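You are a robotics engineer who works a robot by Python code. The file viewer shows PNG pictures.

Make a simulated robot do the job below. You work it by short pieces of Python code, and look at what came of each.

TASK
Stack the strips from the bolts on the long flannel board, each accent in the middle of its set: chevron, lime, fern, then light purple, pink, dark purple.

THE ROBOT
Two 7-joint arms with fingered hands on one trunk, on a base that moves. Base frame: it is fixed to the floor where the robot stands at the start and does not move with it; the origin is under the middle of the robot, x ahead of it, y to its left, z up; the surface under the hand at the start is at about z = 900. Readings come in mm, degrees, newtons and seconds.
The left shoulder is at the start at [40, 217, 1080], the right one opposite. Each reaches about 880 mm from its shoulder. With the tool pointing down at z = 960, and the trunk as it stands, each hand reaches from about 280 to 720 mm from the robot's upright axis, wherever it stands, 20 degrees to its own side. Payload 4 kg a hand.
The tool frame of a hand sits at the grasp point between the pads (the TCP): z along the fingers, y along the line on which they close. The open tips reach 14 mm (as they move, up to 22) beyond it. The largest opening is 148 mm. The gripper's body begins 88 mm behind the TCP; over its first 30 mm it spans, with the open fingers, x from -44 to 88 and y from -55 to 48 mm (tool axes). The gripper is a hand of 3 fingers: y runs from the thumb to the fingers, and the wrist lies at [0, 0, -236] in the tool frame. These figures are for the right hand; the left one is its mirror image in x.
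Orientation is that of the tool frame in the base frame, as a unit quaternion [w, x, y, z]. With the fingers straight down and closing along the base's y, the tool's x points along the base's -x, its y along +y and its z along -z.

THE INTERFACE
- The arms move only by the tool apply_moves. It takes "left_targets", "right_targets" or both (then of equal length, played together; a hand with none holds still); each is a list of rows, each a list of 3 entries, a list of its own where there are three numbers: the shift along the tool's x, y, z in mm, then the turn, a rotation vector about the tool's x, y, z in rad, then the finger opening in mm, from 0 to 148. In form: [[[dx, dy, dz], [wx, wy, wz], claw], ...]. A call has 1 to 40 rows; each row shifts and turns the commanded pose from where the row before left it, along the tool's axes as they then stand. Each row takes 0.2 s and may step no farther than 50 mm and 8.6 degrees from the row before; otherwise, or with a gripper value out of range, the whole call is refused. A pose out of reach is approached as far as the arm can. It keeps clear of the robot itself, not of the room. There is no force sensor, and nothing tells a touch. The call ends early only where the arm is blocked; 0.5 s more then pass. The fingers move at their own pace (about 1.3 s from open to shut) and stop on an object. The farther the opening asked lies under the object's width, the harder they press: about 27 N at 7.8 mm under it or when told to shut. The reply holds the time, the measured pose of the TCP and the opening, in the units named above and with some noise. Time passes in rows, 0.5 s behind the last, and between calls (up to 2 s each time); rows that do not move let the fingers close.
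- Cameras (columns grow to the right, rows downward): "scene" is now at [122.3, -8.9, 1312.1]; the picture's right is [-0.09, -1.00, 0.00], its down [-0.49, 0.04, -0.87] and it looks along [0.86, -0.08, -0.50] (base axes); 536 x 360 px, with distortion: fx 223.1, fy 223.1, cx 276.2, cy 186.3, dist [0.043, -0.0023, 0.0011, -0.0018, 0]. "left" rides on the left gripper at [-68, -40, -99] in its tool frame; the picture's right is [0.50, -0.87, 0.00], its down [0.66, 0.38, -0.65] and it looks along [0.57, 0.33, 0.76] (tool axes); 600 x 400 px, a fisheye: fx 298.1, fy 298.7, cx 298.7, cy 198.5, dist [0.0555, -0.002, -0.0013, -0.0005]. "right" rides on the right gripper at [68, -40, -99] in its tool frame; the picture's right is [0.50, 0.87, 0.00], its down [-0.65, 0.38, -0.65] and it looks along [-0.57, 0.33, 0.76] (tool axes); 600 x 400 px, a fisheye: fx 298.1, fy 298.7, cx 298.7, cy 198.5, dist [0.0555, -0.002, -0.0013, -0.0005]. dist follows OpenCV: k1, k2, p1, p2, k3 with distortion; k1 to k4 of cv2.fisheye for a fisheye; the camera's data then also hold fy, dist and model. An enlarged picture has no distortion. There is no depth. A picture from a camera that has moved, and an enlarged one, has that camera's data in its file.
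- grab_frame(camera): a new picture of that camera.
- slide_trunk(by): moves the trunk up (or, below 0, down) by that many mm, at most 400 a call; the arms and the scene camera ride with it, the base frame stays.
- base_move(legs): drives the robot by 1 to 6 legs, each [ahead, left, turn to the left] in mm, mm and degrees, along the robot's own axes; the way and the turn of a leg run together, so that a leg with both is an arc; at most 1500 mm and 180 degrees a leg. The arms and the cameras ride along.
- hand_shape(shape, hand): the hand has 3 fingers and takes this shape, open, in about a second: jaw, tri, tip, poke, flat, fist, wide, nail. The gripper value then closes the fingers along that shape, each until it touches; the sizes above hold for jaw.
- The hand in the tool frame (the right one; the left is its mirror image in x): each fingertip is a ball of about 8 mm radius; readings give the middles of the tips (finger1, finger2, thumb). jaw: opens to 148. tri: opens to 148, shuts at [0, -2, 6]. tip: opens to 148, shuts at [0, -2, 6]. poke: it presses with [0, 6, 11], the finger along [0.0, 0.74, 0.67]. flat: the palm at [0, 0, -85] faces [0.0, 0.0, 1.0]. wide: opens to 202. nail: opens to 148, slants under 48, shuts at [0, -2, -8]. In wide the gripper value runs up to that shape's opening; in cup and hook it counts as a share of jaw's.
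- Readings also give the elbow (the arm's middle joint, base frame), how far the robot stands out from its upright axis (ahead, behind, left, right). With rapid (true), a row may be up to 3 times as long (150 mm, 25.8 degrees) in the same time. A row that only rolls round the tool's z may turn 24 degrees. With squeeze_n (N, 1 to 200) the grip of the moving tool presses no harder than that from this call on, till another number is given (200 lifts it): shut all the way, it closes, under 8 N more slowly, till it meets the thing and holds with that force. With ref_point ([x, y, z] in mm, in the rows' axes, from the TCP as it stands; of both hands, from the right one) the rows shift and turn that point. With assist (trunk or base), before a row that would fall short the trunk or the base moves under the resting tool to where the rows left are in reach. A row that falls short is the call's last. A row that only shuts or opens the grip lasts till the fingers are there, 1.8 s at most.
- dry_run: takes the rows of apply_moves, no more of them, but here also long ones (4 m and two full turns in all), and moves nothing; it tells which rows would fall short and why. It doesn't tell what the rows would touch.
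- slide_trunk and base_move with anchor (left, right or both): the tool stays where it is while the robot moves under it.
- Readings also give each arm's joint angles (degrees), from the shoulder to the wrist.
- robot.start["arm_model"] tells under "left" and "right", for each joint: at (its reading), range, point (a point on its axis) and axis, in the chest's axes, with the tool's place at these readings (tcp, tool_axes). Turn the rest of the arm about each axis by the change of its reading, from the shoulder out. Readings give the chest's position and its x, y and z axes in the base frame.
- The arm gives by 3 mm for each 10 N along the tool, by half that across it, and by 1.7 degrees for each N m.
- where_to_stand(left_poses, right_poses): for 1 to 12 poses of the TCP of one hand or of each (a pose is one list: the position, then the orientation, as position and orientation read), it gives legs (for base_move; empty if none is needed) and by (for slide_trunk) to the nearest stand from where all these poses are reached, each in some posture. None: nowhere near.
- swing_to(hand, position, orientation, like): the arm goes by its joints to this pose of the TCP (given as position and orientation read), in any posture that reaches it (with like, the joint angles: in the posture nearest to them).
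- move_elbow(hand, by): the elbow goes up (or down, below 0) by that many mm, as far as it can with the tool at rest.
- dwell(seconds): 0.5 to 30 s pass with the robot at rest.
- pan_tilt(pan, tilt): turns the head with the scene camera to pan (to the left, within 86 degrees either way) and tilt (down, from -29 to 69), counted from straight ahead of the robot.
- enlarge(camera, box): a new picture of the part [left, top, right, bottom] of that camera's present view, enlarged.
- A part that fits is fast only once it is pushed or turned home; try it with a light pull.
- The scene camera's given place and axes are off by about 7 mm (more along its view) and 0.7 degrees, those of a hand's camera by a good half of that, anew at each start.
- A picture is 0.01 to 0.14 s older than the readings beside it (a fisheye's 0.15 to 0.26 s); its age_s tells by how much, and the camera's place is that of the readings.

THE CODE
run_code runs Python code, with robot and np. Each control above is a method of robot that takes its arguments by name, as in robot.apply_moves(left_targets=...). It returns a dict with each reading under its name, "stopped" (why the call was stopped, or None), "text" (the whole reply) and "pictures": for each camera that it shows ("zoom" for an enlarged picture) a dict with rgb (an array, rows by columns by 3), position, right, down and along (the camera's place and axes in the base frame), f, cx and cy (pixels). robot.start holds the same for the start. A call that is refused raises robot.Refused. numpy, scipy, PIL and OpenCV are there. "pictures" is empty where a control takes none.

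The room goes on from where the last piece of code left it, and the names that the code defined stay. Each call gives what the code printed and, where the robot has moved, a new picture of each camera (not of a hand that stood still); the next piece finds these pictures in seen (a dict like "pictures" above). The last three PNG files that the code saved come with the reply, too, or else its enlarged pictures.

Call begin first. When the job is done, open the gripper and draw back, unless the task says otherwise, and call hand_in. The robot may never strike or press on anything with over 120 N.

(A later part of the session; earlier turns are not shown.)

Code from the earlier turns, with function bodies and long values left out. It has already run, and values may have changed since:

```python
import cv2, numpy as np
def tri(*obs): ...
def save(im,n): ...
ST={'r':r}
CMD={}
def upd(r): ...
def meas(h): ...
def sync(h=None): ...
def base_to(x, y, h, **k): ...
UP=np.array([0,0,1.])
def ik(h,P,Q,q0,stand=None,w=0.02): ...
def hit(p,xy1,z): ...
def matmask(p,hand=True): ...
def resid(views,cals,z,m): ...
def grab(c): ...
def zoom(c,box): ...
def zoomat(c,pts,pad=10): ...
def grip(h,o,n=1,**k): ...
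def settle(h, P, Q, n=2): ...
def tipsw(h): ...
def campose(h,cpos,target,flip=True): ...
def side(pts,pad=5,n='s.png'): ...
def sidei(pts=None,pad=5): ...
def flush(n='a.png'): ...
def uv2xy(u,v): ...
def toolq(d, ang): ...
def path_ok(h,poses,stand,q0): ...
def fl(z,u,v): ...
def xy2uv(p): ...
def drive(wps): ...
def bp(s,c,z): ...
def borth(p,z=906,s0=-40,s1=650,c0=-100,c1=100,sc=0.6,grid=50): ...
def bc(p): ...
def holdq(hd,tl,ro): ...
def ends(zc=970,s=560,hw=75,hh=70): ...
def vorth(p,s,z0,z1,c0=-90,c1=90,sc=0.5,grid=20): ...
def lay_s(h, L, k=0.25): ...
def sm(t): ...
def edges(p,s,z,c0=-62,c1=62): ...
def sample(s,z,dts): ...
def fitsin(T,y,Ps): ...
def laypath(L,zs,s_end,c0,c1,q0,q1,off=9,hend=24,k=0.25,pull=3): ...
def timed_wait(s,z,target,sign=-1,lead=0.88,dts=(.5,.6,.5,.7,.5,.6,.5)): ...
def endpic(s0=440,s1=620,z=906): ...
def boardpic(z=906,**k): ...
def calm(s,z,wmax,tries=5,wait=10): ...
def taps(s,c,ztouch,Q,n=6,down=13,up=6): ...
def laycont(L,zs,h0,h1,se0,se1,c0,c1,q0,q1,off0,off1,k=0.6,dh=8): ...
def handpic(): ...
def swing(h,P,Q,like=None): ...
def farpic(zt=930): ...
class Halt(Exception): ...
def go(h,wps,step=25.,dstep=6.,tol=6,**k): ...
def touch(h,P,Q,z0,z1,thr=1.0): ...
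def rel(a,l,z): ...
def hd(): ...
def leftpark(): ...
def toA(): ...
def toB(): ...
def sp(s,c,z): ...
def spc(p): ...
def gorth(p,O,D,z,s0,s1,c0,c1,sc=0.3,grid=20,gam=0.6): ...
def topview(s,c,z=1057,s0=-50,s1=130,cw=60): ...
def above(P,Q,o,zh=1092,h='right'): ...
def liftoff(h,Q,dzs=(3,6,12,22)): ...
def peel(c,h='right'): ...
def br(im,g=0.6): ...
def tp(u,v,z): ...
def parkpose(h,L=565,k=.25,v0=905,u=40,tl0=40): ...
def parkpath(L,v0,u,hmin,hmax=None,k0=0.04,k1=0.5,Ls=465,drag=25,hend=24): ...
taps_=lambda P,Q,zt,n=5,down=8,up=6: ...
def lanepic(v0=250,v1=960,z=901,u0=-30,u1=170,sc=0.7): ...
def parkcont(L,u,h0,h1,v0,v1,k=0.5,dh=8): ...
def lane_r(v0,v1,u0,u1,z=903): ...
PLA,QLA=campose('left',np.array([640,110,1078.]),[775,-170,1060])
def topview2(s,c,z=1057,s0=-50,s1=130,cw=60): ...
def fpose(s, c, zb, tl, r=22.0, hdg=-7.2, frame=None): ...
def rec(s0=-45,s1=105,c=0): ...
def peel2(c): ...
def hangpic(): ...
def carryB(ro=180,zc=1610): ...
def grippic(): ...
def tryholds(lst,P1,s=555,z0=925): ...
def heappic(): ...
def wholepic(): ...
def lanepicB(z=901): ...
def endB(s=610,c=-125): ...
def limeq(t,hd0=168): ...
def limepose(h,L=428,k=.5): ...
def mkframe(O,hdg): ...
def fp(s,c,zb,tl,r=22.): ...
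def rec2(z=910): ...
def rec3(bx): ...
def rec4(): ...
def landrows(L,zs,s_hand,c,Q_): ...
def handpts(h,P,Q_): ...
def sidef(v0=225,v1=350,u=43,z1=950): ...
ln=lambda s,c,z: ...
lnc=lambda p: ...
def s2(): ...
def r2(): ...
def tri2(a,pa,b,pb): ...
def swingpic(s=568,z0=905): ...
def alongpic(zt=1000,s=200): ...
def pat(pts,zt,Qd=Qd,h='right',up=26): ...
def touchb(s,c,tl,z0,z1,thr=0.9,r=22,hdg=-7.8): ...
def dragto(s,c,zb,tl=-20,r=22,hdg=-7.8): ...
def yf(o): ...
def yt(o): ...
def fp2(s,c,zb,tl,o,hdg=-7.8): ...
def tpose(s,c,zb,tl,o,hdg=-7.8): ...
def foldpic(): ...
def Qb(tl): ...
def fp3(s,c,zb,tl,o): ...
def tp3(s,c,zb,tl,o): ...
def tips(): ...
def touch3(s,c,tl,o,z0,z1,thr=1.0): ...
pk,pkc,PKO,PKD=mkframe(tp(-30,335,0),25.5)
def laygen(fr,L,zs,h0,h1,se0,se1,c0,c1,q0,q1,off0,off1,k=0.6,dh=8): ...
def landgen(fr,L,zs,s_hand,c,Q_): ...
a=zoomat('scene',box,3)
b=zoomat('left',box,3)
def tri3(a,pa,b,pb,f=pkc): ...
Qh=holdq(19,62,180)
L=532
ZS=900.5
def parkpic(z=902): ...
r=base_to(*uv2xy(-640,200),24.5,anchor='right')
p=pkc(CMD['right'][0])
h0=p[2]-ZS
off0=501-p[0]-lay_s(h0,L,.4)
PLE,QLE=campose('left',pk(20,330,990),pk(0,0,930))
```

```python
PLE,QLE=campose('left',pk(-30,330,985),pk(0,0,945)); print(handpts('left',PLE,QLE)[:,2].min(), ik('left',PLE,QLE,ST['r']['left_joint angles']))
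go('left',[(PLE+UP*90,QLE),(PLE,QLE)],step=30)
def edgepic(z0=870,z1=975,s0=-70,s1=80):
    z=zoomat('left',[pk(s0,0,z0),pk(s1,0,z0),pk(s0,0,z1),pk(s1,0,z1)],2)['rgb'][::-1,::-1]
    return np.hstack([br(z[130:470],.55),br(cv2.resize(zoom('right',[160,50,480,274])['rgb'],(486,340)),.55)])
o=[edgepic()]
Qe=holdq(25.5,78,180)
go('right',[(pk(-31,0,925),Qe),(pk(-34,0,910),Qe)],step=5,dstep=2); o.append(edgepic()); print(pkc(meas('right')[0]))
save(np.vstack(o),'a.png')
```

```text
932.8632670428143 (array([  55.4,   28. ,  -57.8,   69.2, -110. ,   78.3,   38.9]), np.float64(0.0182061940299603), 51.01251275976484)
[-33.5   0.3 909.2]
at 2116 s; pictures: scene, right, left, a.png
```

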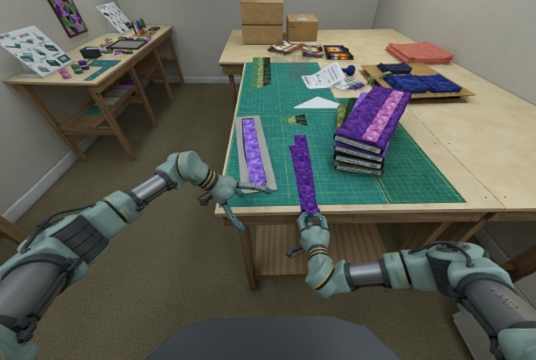

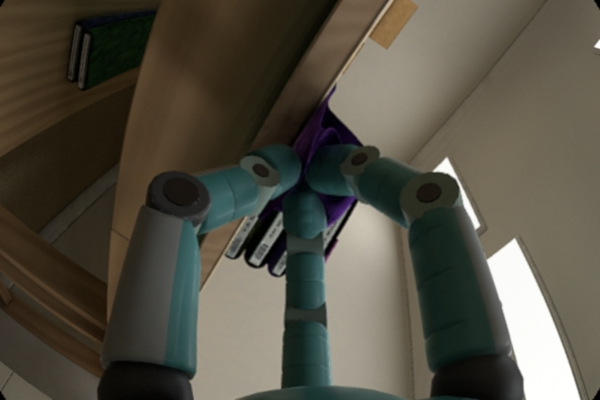

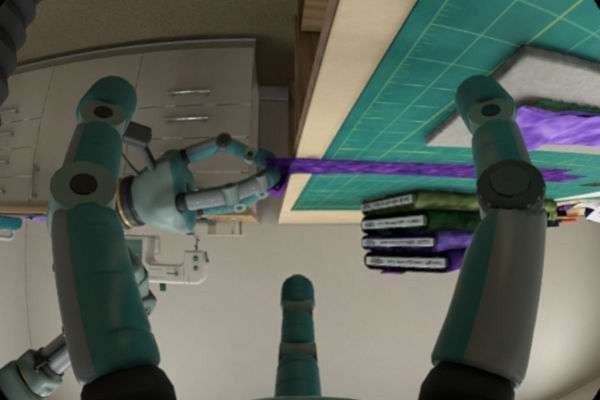

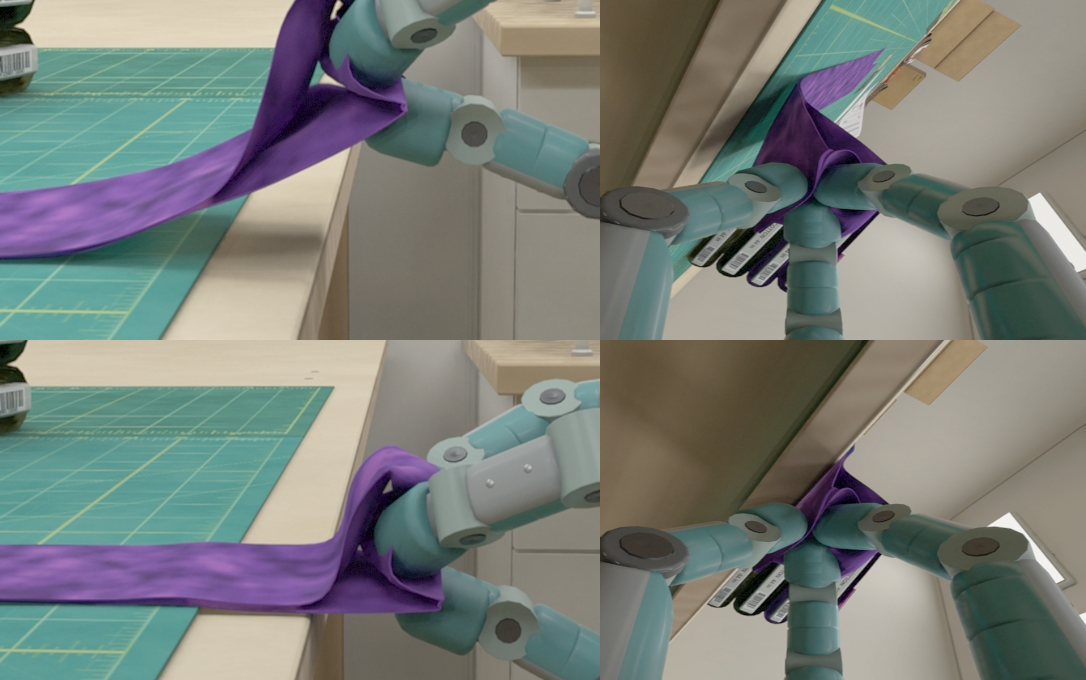

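```python
o=[]
go('right',[(pk(-29,0,909),Qe)],step=3)
grip('right',16,3); o.append(edgepic())
grip('right',30,3); o.append(edgepic())
grip('right',44,3); robot.dwell(seconds=.5); o.append(edgepic())
save(np.vstack(o),'a.png')
```

```text
at 2121 s; pictures: scene, right, a.png
```

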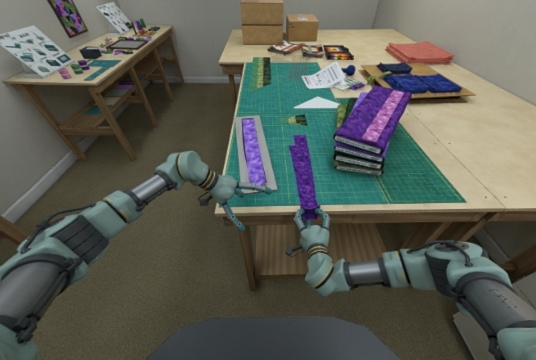

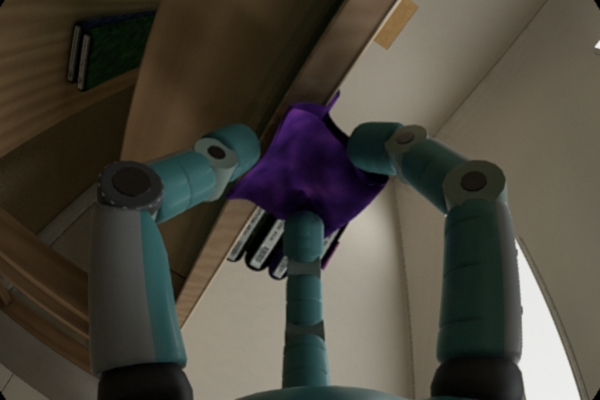

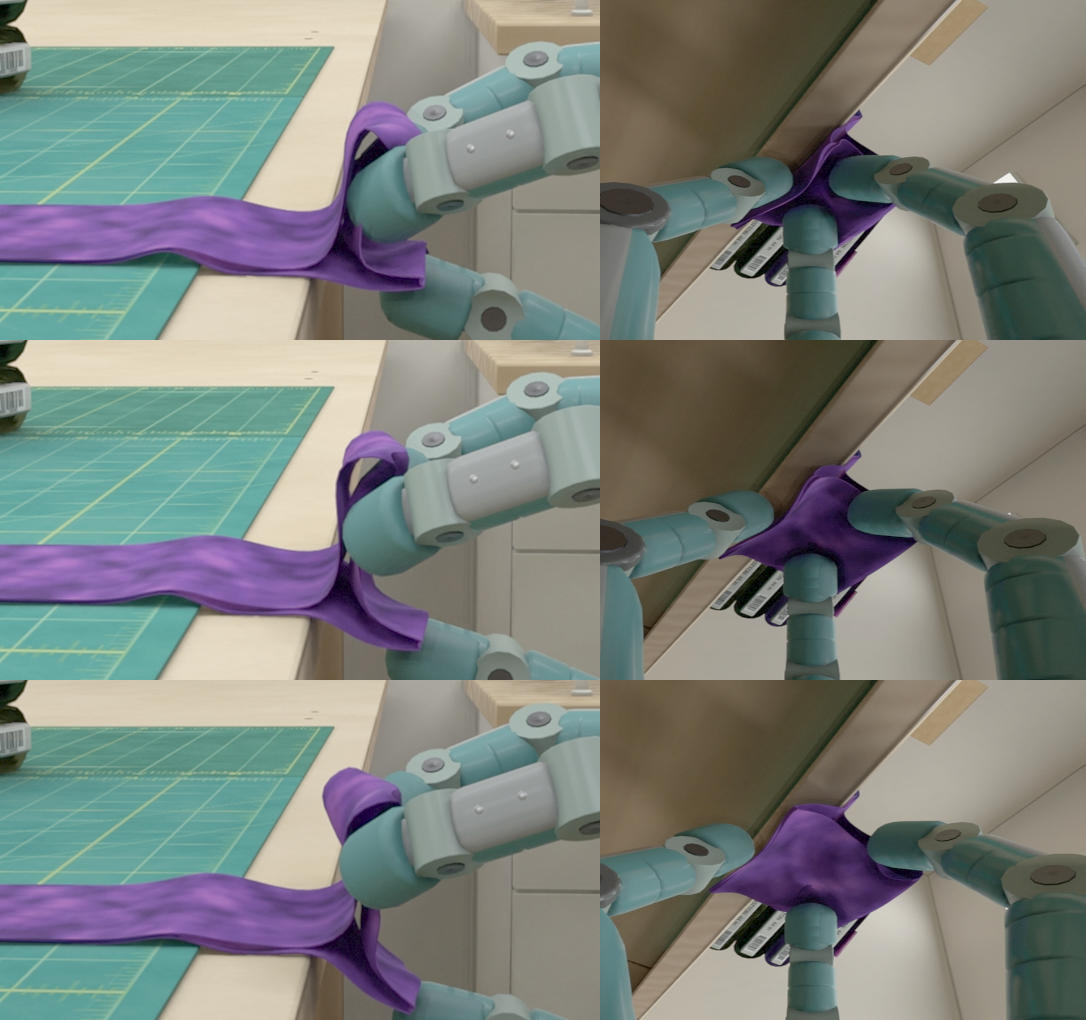

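```python
BANK=0; HDG=25.5; FR=[pk,pkc]
print(tips())
o=[]
go('right',[(*tp3(-27,-3,890,78,40),40,3),(*tp3(-27,-3,897,70,40),40,3),(*tp3(-26,-3,899,55,40),40,4)]); print(tips()); o.append(edgepic())
go('right',[(*tp3(-24,-3,901,42,40),40,4)]); print(tips()); o.append(edgepic())
save(np.vstack(o),'a.png')
```

```text
[[-21.5, 26.3, 922.8], [-21.1, -27.1, 922.4], [-30.2, -0.9, 877.7]]
[[-2.8, 18.6, 932.0], [-3.8, -24.6, 931.8], [-25.5, -2.9, 900.2]]
[[7.4, 20.9, 928.9], [7.4, -26.4, 928.9], [-24.2, -4.0, 900.5]]
at 2125 s; pictures: scene, right, a.png
```

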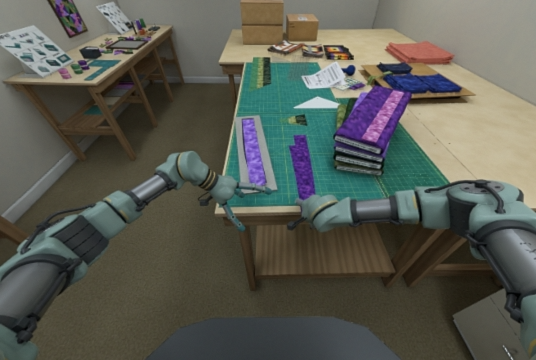

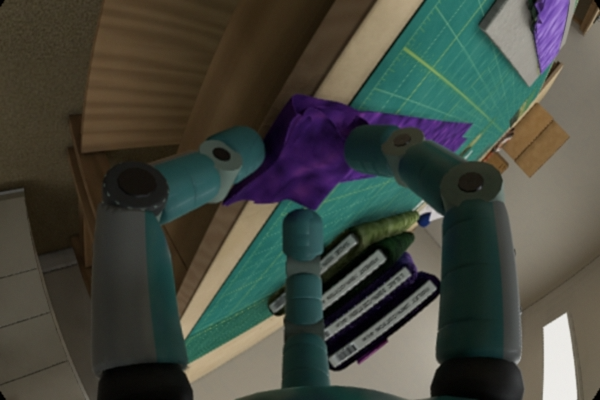

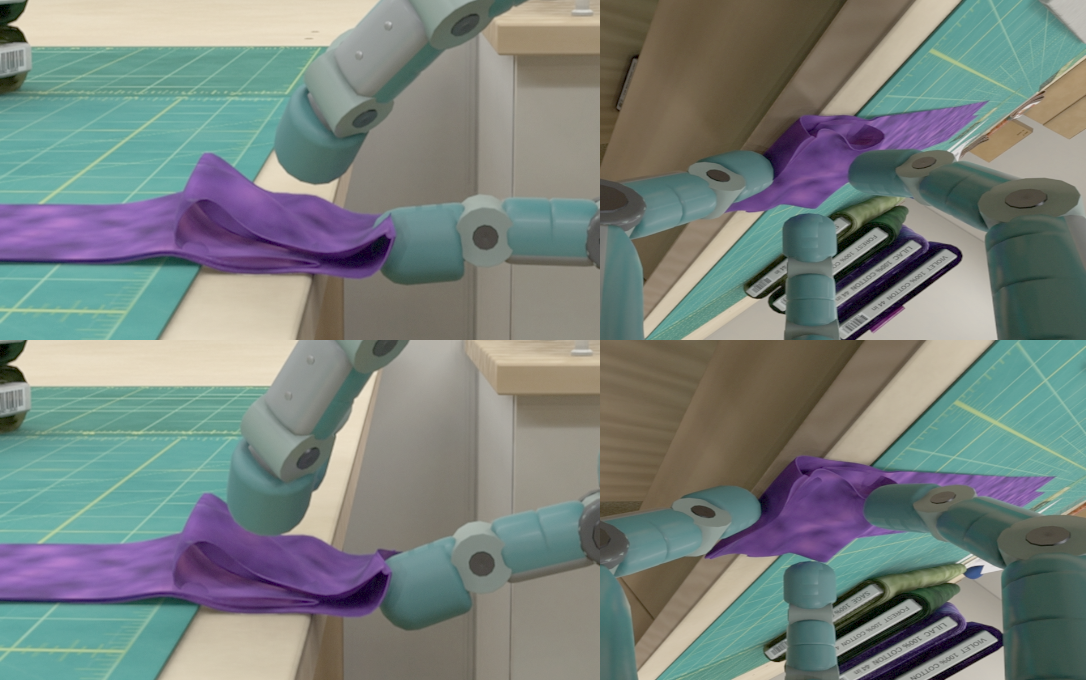

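```python
o=[]
go('right',[(*tp3(-28,-3,893,60,40),40,4),(*tp3(-34,-3,884,75,40),40,4),(*tp3(-80,-3,884,78,40),40,6)])
robot.dwell(seconds=2); o.append(edgepic())
go('right',[(pk(-120,0,1000),holdq(25.5,60,180))],step=25)
robot.dwell(seconds=1); o.append(edgepic())
save(np.vstack(o),'a.png'); save(parkpic(),'b.png'); print(ST['r']['right_joint angles'])
```

```text
[53.4, 36.2, -94.6, 130.9, 28.9, -115.6, 131.1]
at 2133 s; pictures: scene, right, a.png, b.png
```

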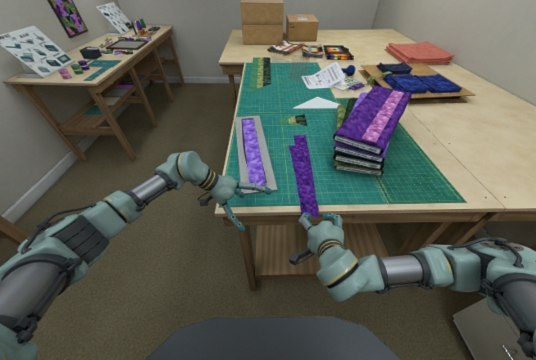

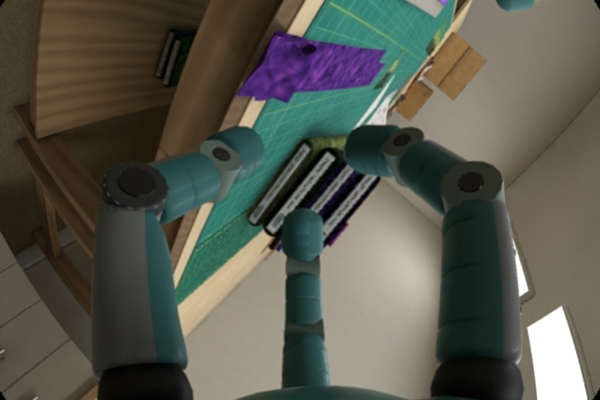

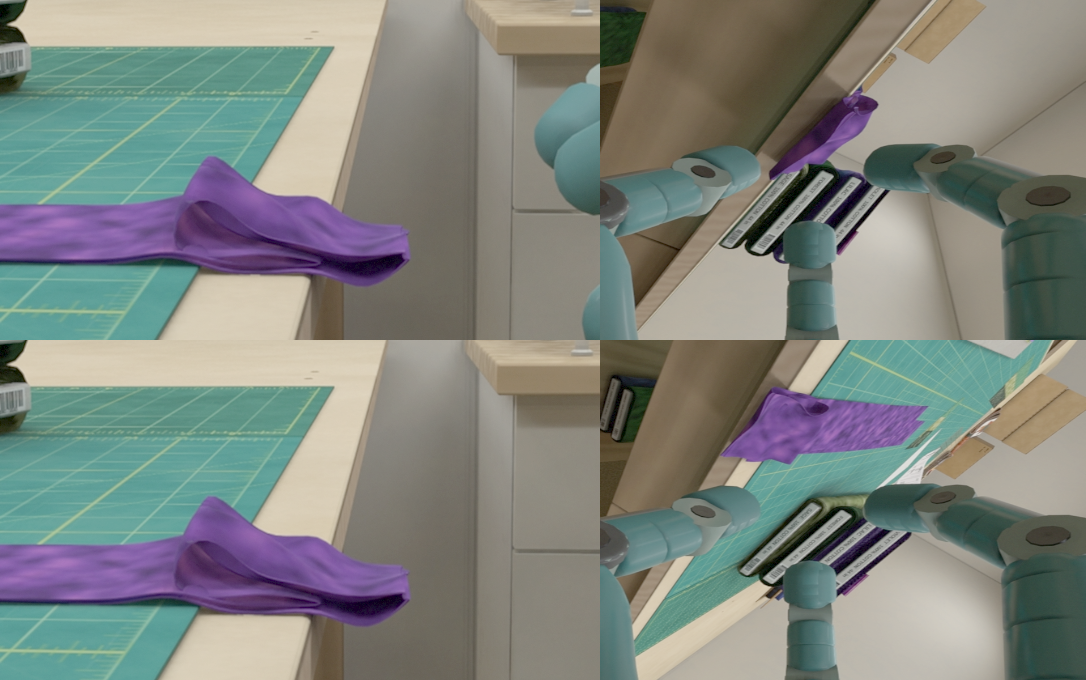

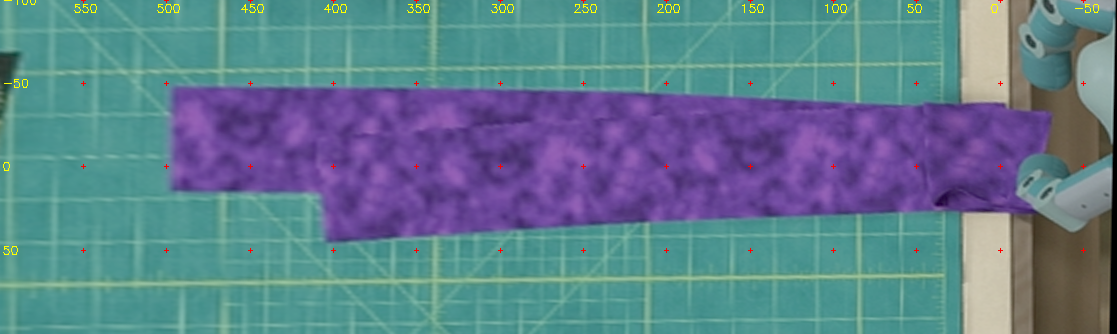

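```python
go('right',[(pk(-60,0,1120),holdq(25.5,45,180)),(rel(520,-200,1330),holdq(hd()-5,25,180))],step=30)
print(ST['r']['right_joint angles'])
go('left',[(PLE+UP*120,QLE)],step=30); leftpark()
drive([(-640,340,24.5),(-400,340,24.5)])
z=zoomat('left',[pk(-300,0,900),pk(50,0,900),pk(-100,0,700),pk(-100,0,1000)],5); save(br(z['rgb'],.7),'a.png')
```

```text
[113.3, 41.0, -79.6, 108.6, 135.1, -126.0, 116.2]
at [-399.2  335.9] [104.3, -275.0, 24.7] 2146.5
at 2147 s; pictures: scene, right, left, a.png
```

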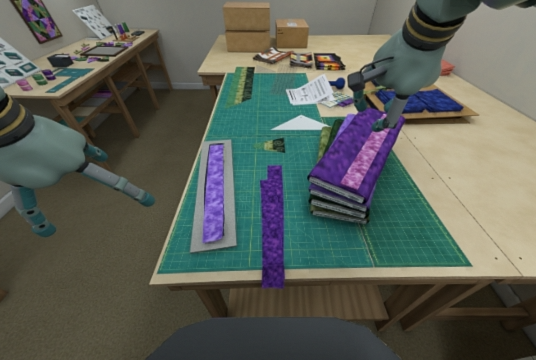

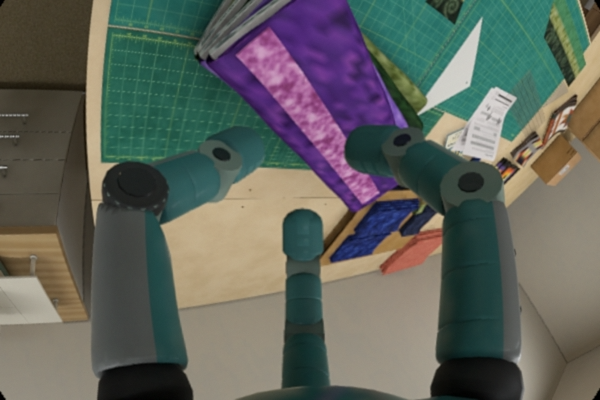

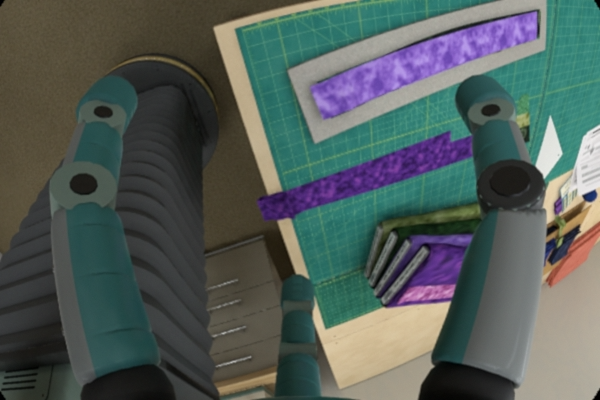

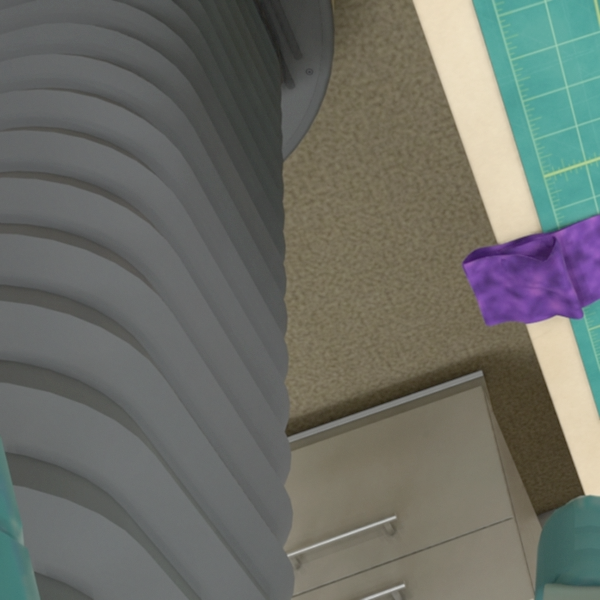

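```python
drive([(-345,340,24.5)])
go('left',[(PLA+UP*100,QLA),(PLA,QLA)],step=30)
FR=[sp,spc]; HDG=-7.1; BANK=0
zr,im=topview2(-10,-68,1054,-60,130,60)
save(im,'a.png'); print(ST['r']['right_joint angles'])
z=zoomat('left',[sp(-50,-40,1045),sp(110,-40,1045),sp(-50,-100,1045),sp(40,-70,1100)],3); save(br(z['rgb'][::-1,::-1],.7),'b.png')
```

```text
at [-348.1  345.4] [154.5, -261.6, 24.7] 2148.5
[94.5, 43.7, -86.6, 92.7, 133.2, -118.2, 121.1]
at 2156 s; pictures: scene, right, left, a.png, b.png
```

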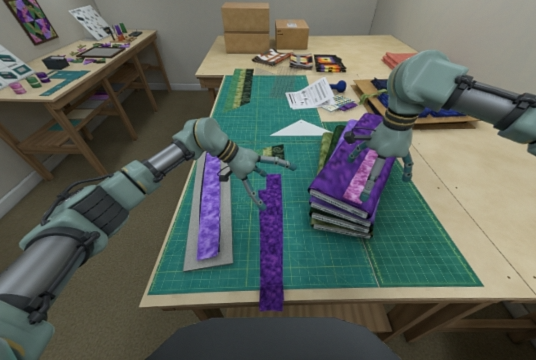

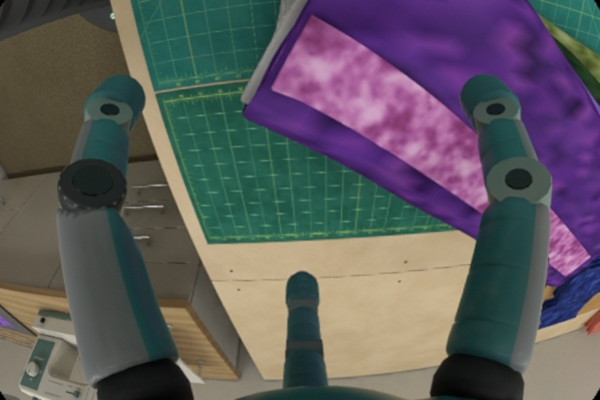

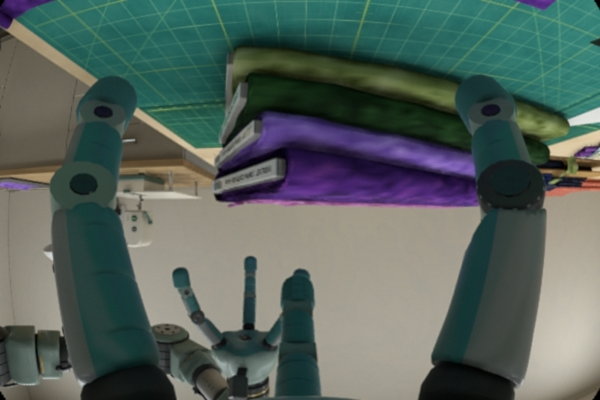

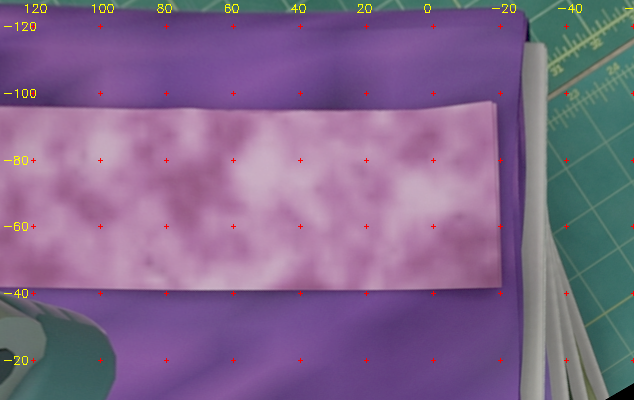

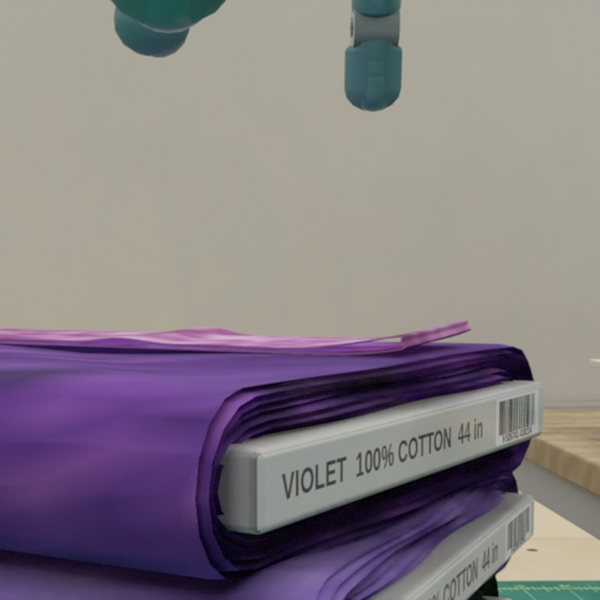

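```python
SC=-20; C0=-68.3; S0=SC+28
P_,Q_=fp3(S0,C0,1090,-25,24)
go('right',[(P_+UP*30,Q_,20)],step=20); grip('right',18,3,squeeze_n=6); grip('right',24,2); go('right',[(P_-UP*16,Q_)],step=10); settle('right',P_-UP*16,Q_)
zb=touch3(S0,C0,-25,24,1067,1059,thr=0.8); print(tips()); rec(c=C0)
go('right',[fp3(S0+12,C0,zb,-25,24)],step=3); print(tips()); rec(c=C0)
go('right',[fp3(S0+24,C0,zb,-25,24)],step=3); print(tips()); rec(c=C0); flush()
```

```text
1067.0 -1.0; 1066.0 -0.1; 1065.0 -0.3; 1064.0 0.6; 1063.0 -0.6; 1062.0 0.2; 1061.0 0.6; 1060.0 2.2; 
[[7.6, -51.9, 1062.2], [8.4, -85.7, 1062.7], [-19.1, -68.6, 1074.8]]
[[18.2, -49.7, 1062.5], [16.7, -84.8, 1061.8], [-8.9, -67.2, 1074.5]]
[[30.6, -51.5, 1061.0], [30.3, -85.7, 1062.0], [3.8, -68.2, 1074.2]]
at 2171 s; pictures: scene, right, a.png
```

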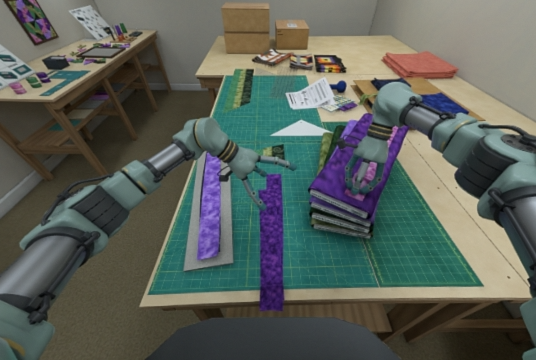

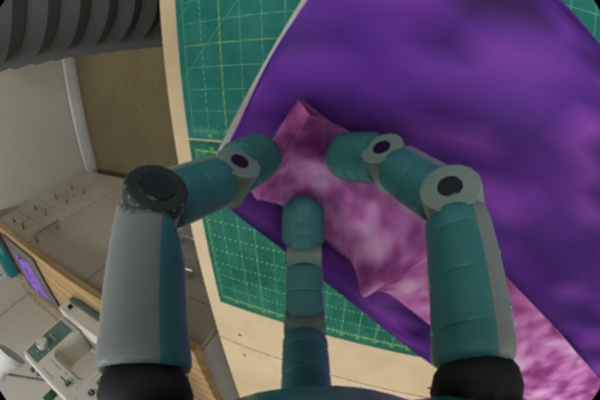

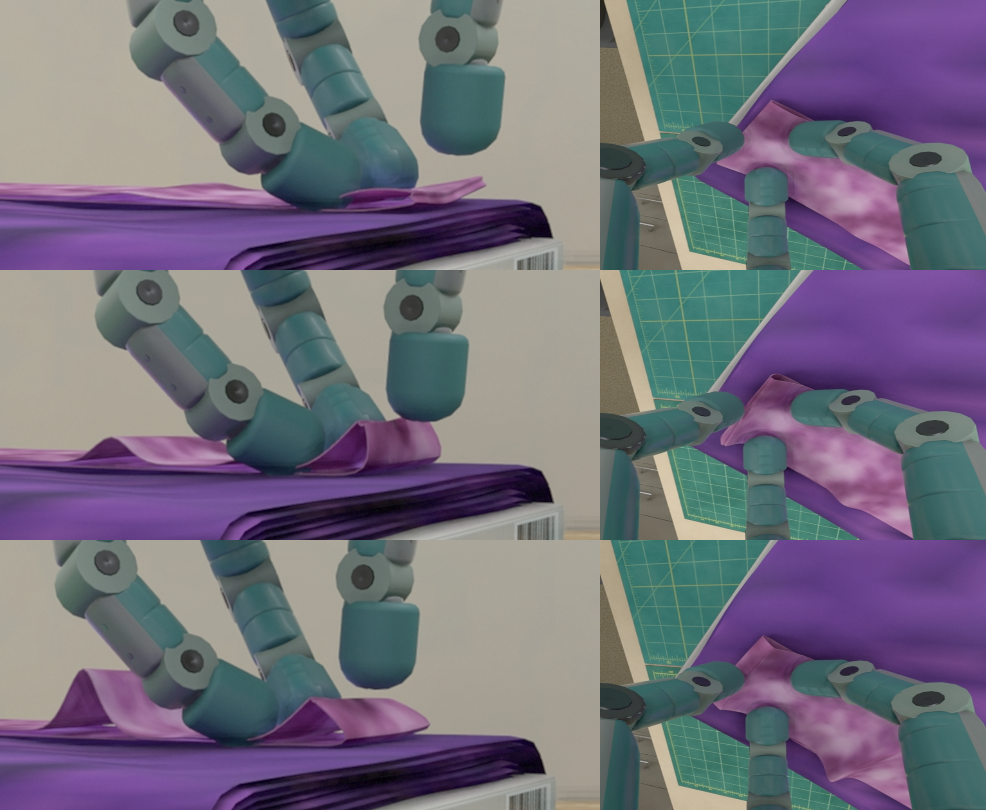

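```python
go('right',[fp3(S0+36,C0,zb+.5,-25,24)],step=3); print(tips()); rec(c=C0)
go('right',[fp3(S0+48,C0,zb+.5,-25,24)],step=3); print(tips()); rec(c=C0); flush()
save(br(zoom('right',[200,70,420,290])['rgb'],.7),'b.png')
```

```text
[[42.4, -49.5, 1062.3], [42.5, -84.3, 1062.6], [15.6, -66.1, 1075.6]]
[[54.8, -50.6, 1061.5], [54.9, -85.4, 1062.0], [28.0, -67.2, 1074.8]]
at 2173 s; pictures: scene, right, a.png, b.png
```

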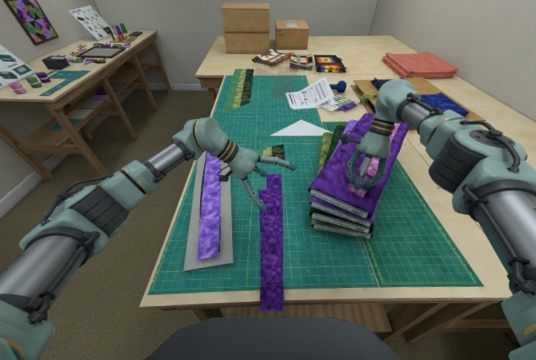

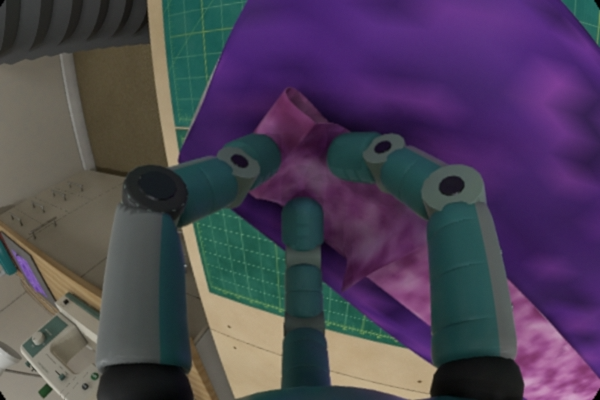

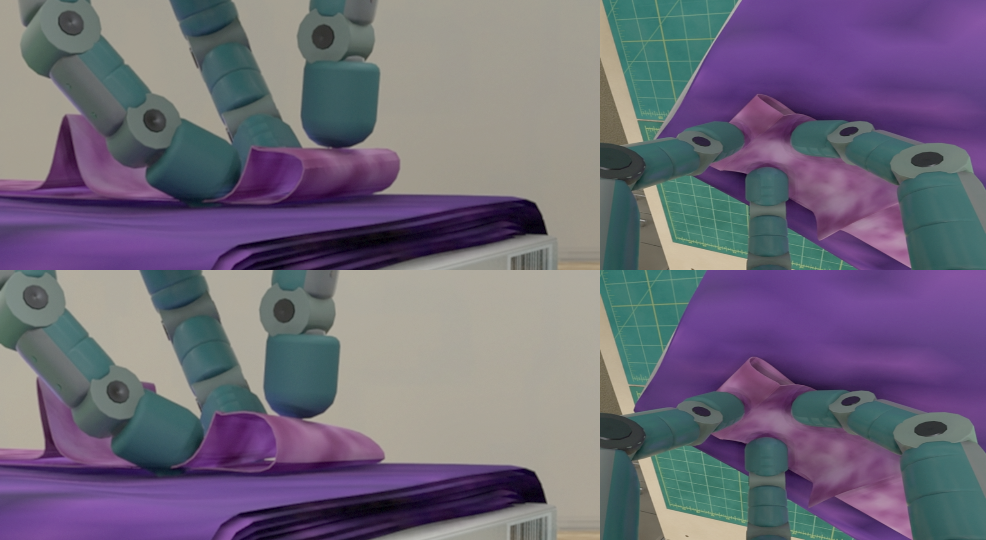

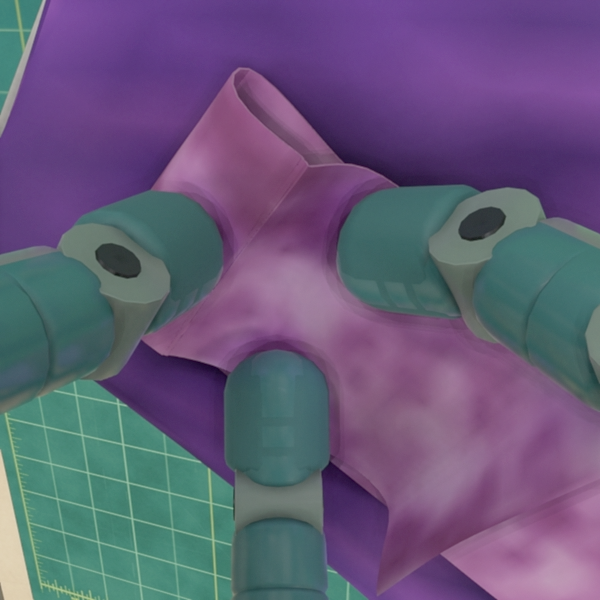

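```python
go('right',[(*fp3(51,C0,1061,-27,32),32,2),(*fp3(48,C0,1061,-27,40),40,3)]); print(tips()); rec(c=C0)
go('right',[(*fp3(47,C0,1061,t,40),40,1) for t in (-22,-17,-12)]); print(tips()); rec(c=C0)
go('right',[(*fp3(47,C0,1061,t,40),40,1) for t in (-8,-4,-2)]); print(tips()); rec(c=C0); flush()
save(br(zoom('right',[200,70,420,290])['rgb'],.7),'b.png')
```

```text
[[50.7, -36.3, 1059.3], [51.2, -97.9, 1059.4], [12.6, -67.5, 1079.9]]
[[46.0, -44.7, 1059.1], [46.3, -91.7, 1061.0], [5.1, -68.2, 1069.3]]
[[46.6, -43.9, 1062.0], [44.9, -92.2, 1062.0], [3.5, -68.3, 1063.6]]
at 2178 s; pictures: scene, right, a.png, b.png
```

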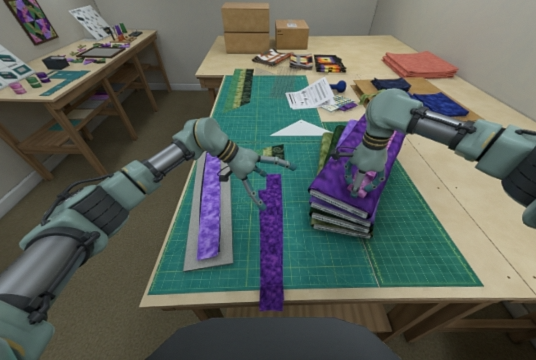

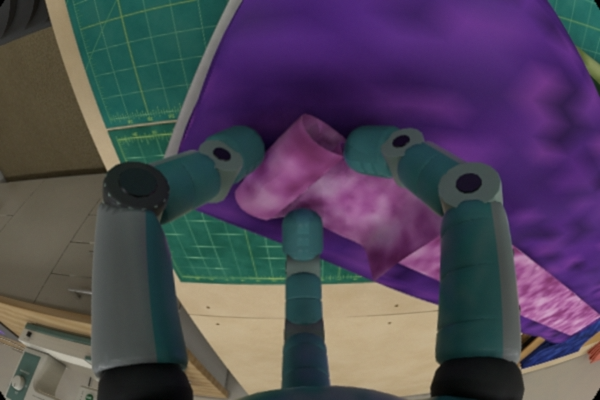

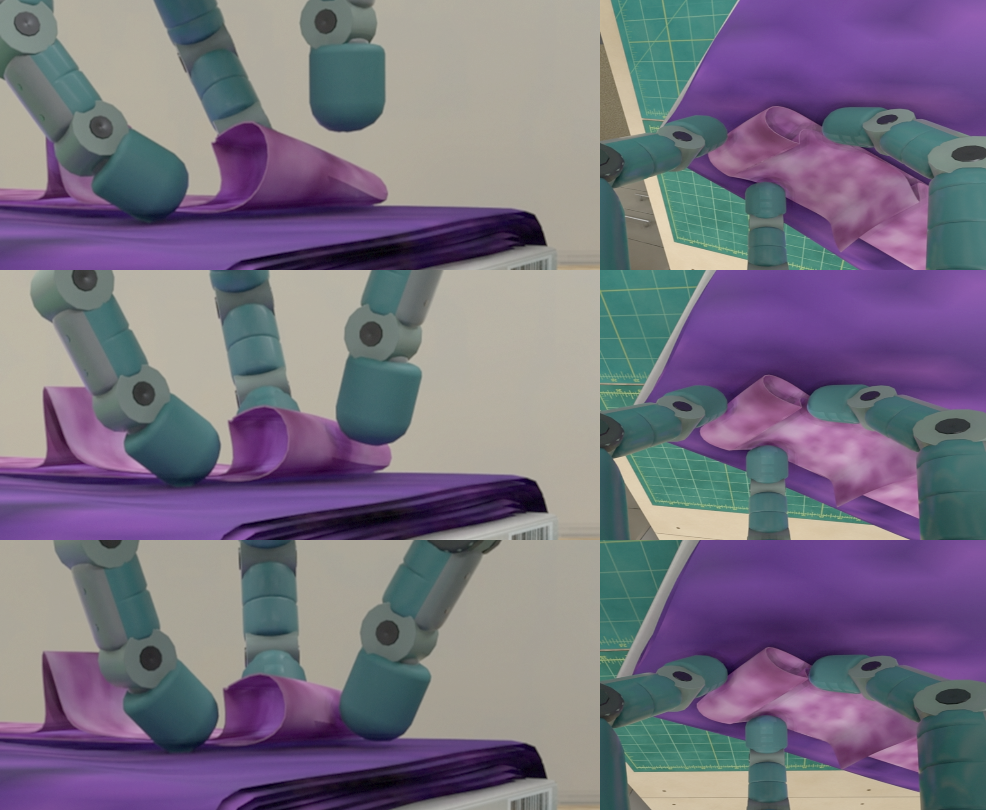

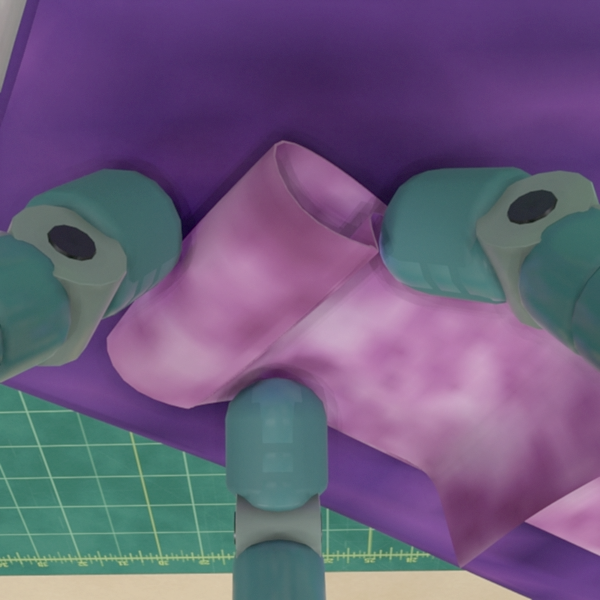

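```python
ST0=3.5
go('right',[(*tp3(ST0,C0,1063,t,40),40,1) for t in (3,9,15,21)]+[(*tp3(ST0,C0,1063,21,31),31,3),(*tp3(ST0,C0,1063,21,35),35,2)]); print(tips())
go('right',[(*tp3(ST0+1,C0,1063,t,35),35,1) for t in (15,9,4,0,-2)]); print(tips()); rec(c=C0)
go('right',[(*tp3(ST0,C0,1062,-2,o),o,3) for o in (31,27)]); print(tips()); rec(c=C0)
go('right',[(*tp3(ST0,C0,1061.5,-2,o),o,3) for o in (23,)]); print(tips()); rec(c=C0); flush()
save(br(zoom('right',[200,70,420,290])['rgb'],.7),'b.png')
```

```text
[[37.2, -45.0, 1075.8], [38.2, -89.9, 1076.2], [2.4, -67.7, 1062.6]]
[[41.3, -47.5, 1064.9], [41.8, -92.0, 1063.8], [3.5, -69.8, 1065.3]]
[[34.5, -49.0, 1063.5], [34.6, -85.2, 1062.4], [1.6, -67.8, 1063.6]]
[[28.6, -54.2, 1063.7], [29.5, -84.5, 1064.2], [1.2, -69.7, 1064.3]]
at 2186 s; pictures: scene, right, a.png, b.png
```

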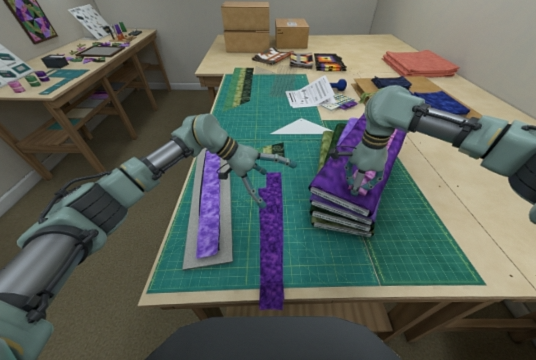

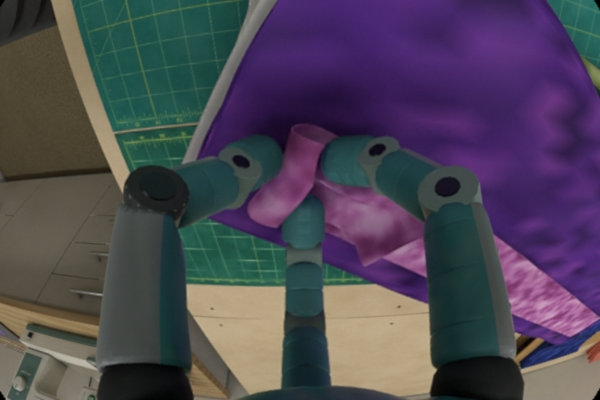

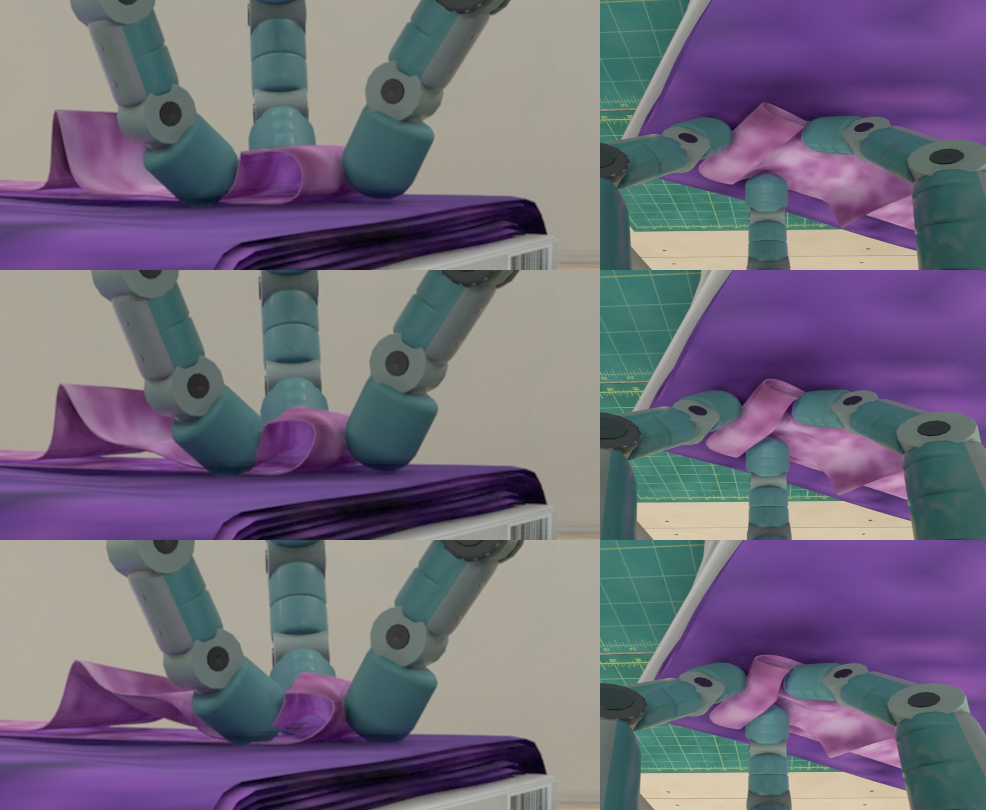

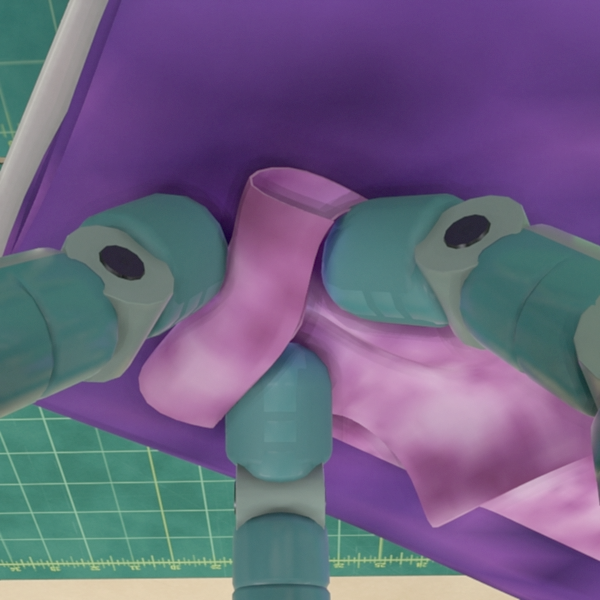

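```python
ST0=2.5
go('right',[(*tp3(ST0,C0,1063,t,23),23,1) for t in (4,10,16,22,28)]+[(*tp3(ST0,C0,1063,28,34),34,3)]); print(tips()); rec(c=C0)
go('right',[(*tp3(ST0,C0,1063,t,34),34,1) for t in (22,16,10,4,0,-2)]); print(tips()); rec(c=C0)
go('right',[(*tp3(ST0,C0,1062,-2,o),o,3) for o in (30,26)]); print(tips()); rec(c=C0); flush()
save(br(zoom('right',[200,70,420,290])['rgb'],.7),'b.png')
```

```text
[[35.7, -46.6, 1081.2], [35.6, -89.6, 1080.3], [1.7, -68.3, 1063.2]]
[[39.2, -46.6, 1063.5], [38.7, -89.6, 1062.7], [0.9, -68.3, 1064.9]]
[[30.4, -55.7, 1063.4], [31.5, -81.0, 1063.4], [6.6, -67.2, 1064.1]]
at 2192 s; pictures: scene, a.png, b.png
```

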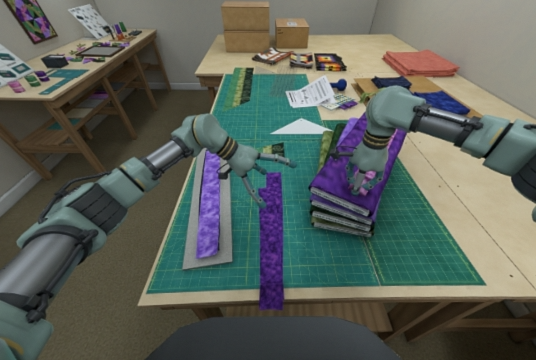

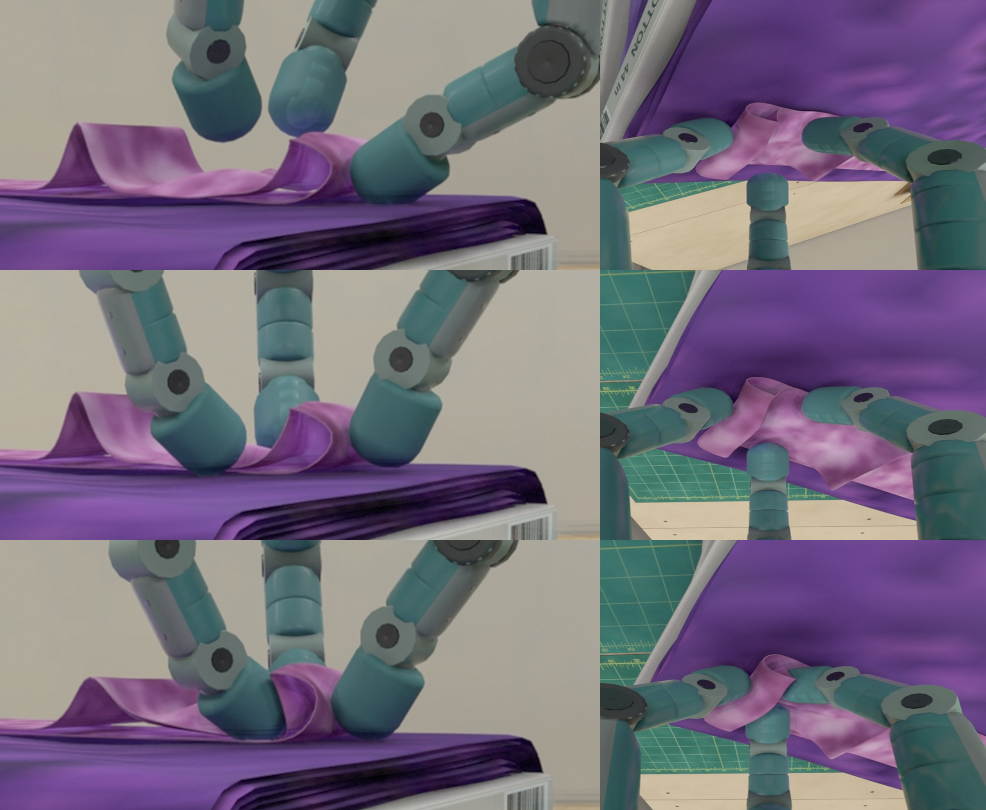

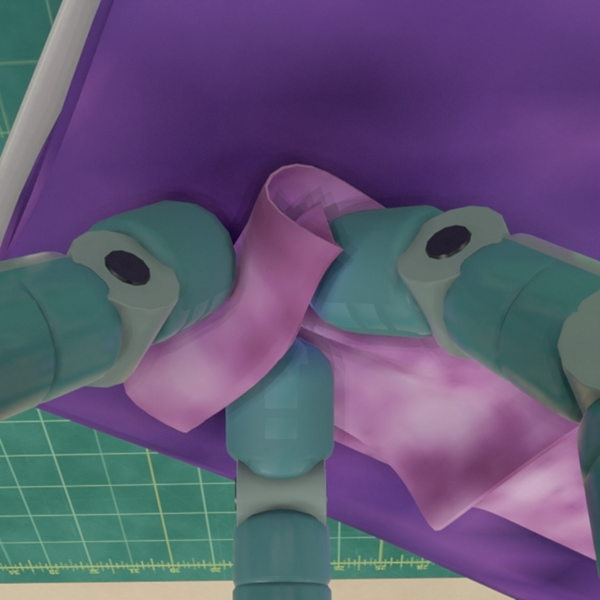

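```python
P_,Q_=tp3(ST0,C0,1063.5,-2,26); go('right',[(P_,Q_,26,3)]); print(tips())
P_,Q_=tp3(ST0,C0,1063,-2,21); go('right',[(P_,Q_,21,3)]); print(tips()); rec(c=C0)
r=grip('right',0,10,squeeze_n=6); print(tips(), r['right_opening']); rec(c=C0)
liftoff('right',Q_); rec(c=C0); flush()
save(br(zoom('right',[200,70,420,290])['rgb'],.7),'b.png')
```

```text
[[30.0, -54.8, 1061.5], [30.3, -82.6, 1061.7], [4.0, -68.6, 1062.7]]
[[28.5, -53.2, 1062.2], [30.0, -84.7, 1061.4], [0.8, -69.3, 1062.1]]
[[25.1, -61.2, 1062.9], [26.6, -77.2, 1062.4], [11.6, -69.3, 1062.1]] 0.0
[ 765.5 -242.6 1089.1] 0.0 [[7.2, 4.9, 6.9], [-7.3, 5.5, 6.7], [-0.8, -8.6, 8.2]]
at 2199 s; pictures: scene, right, a.png, b.png
```

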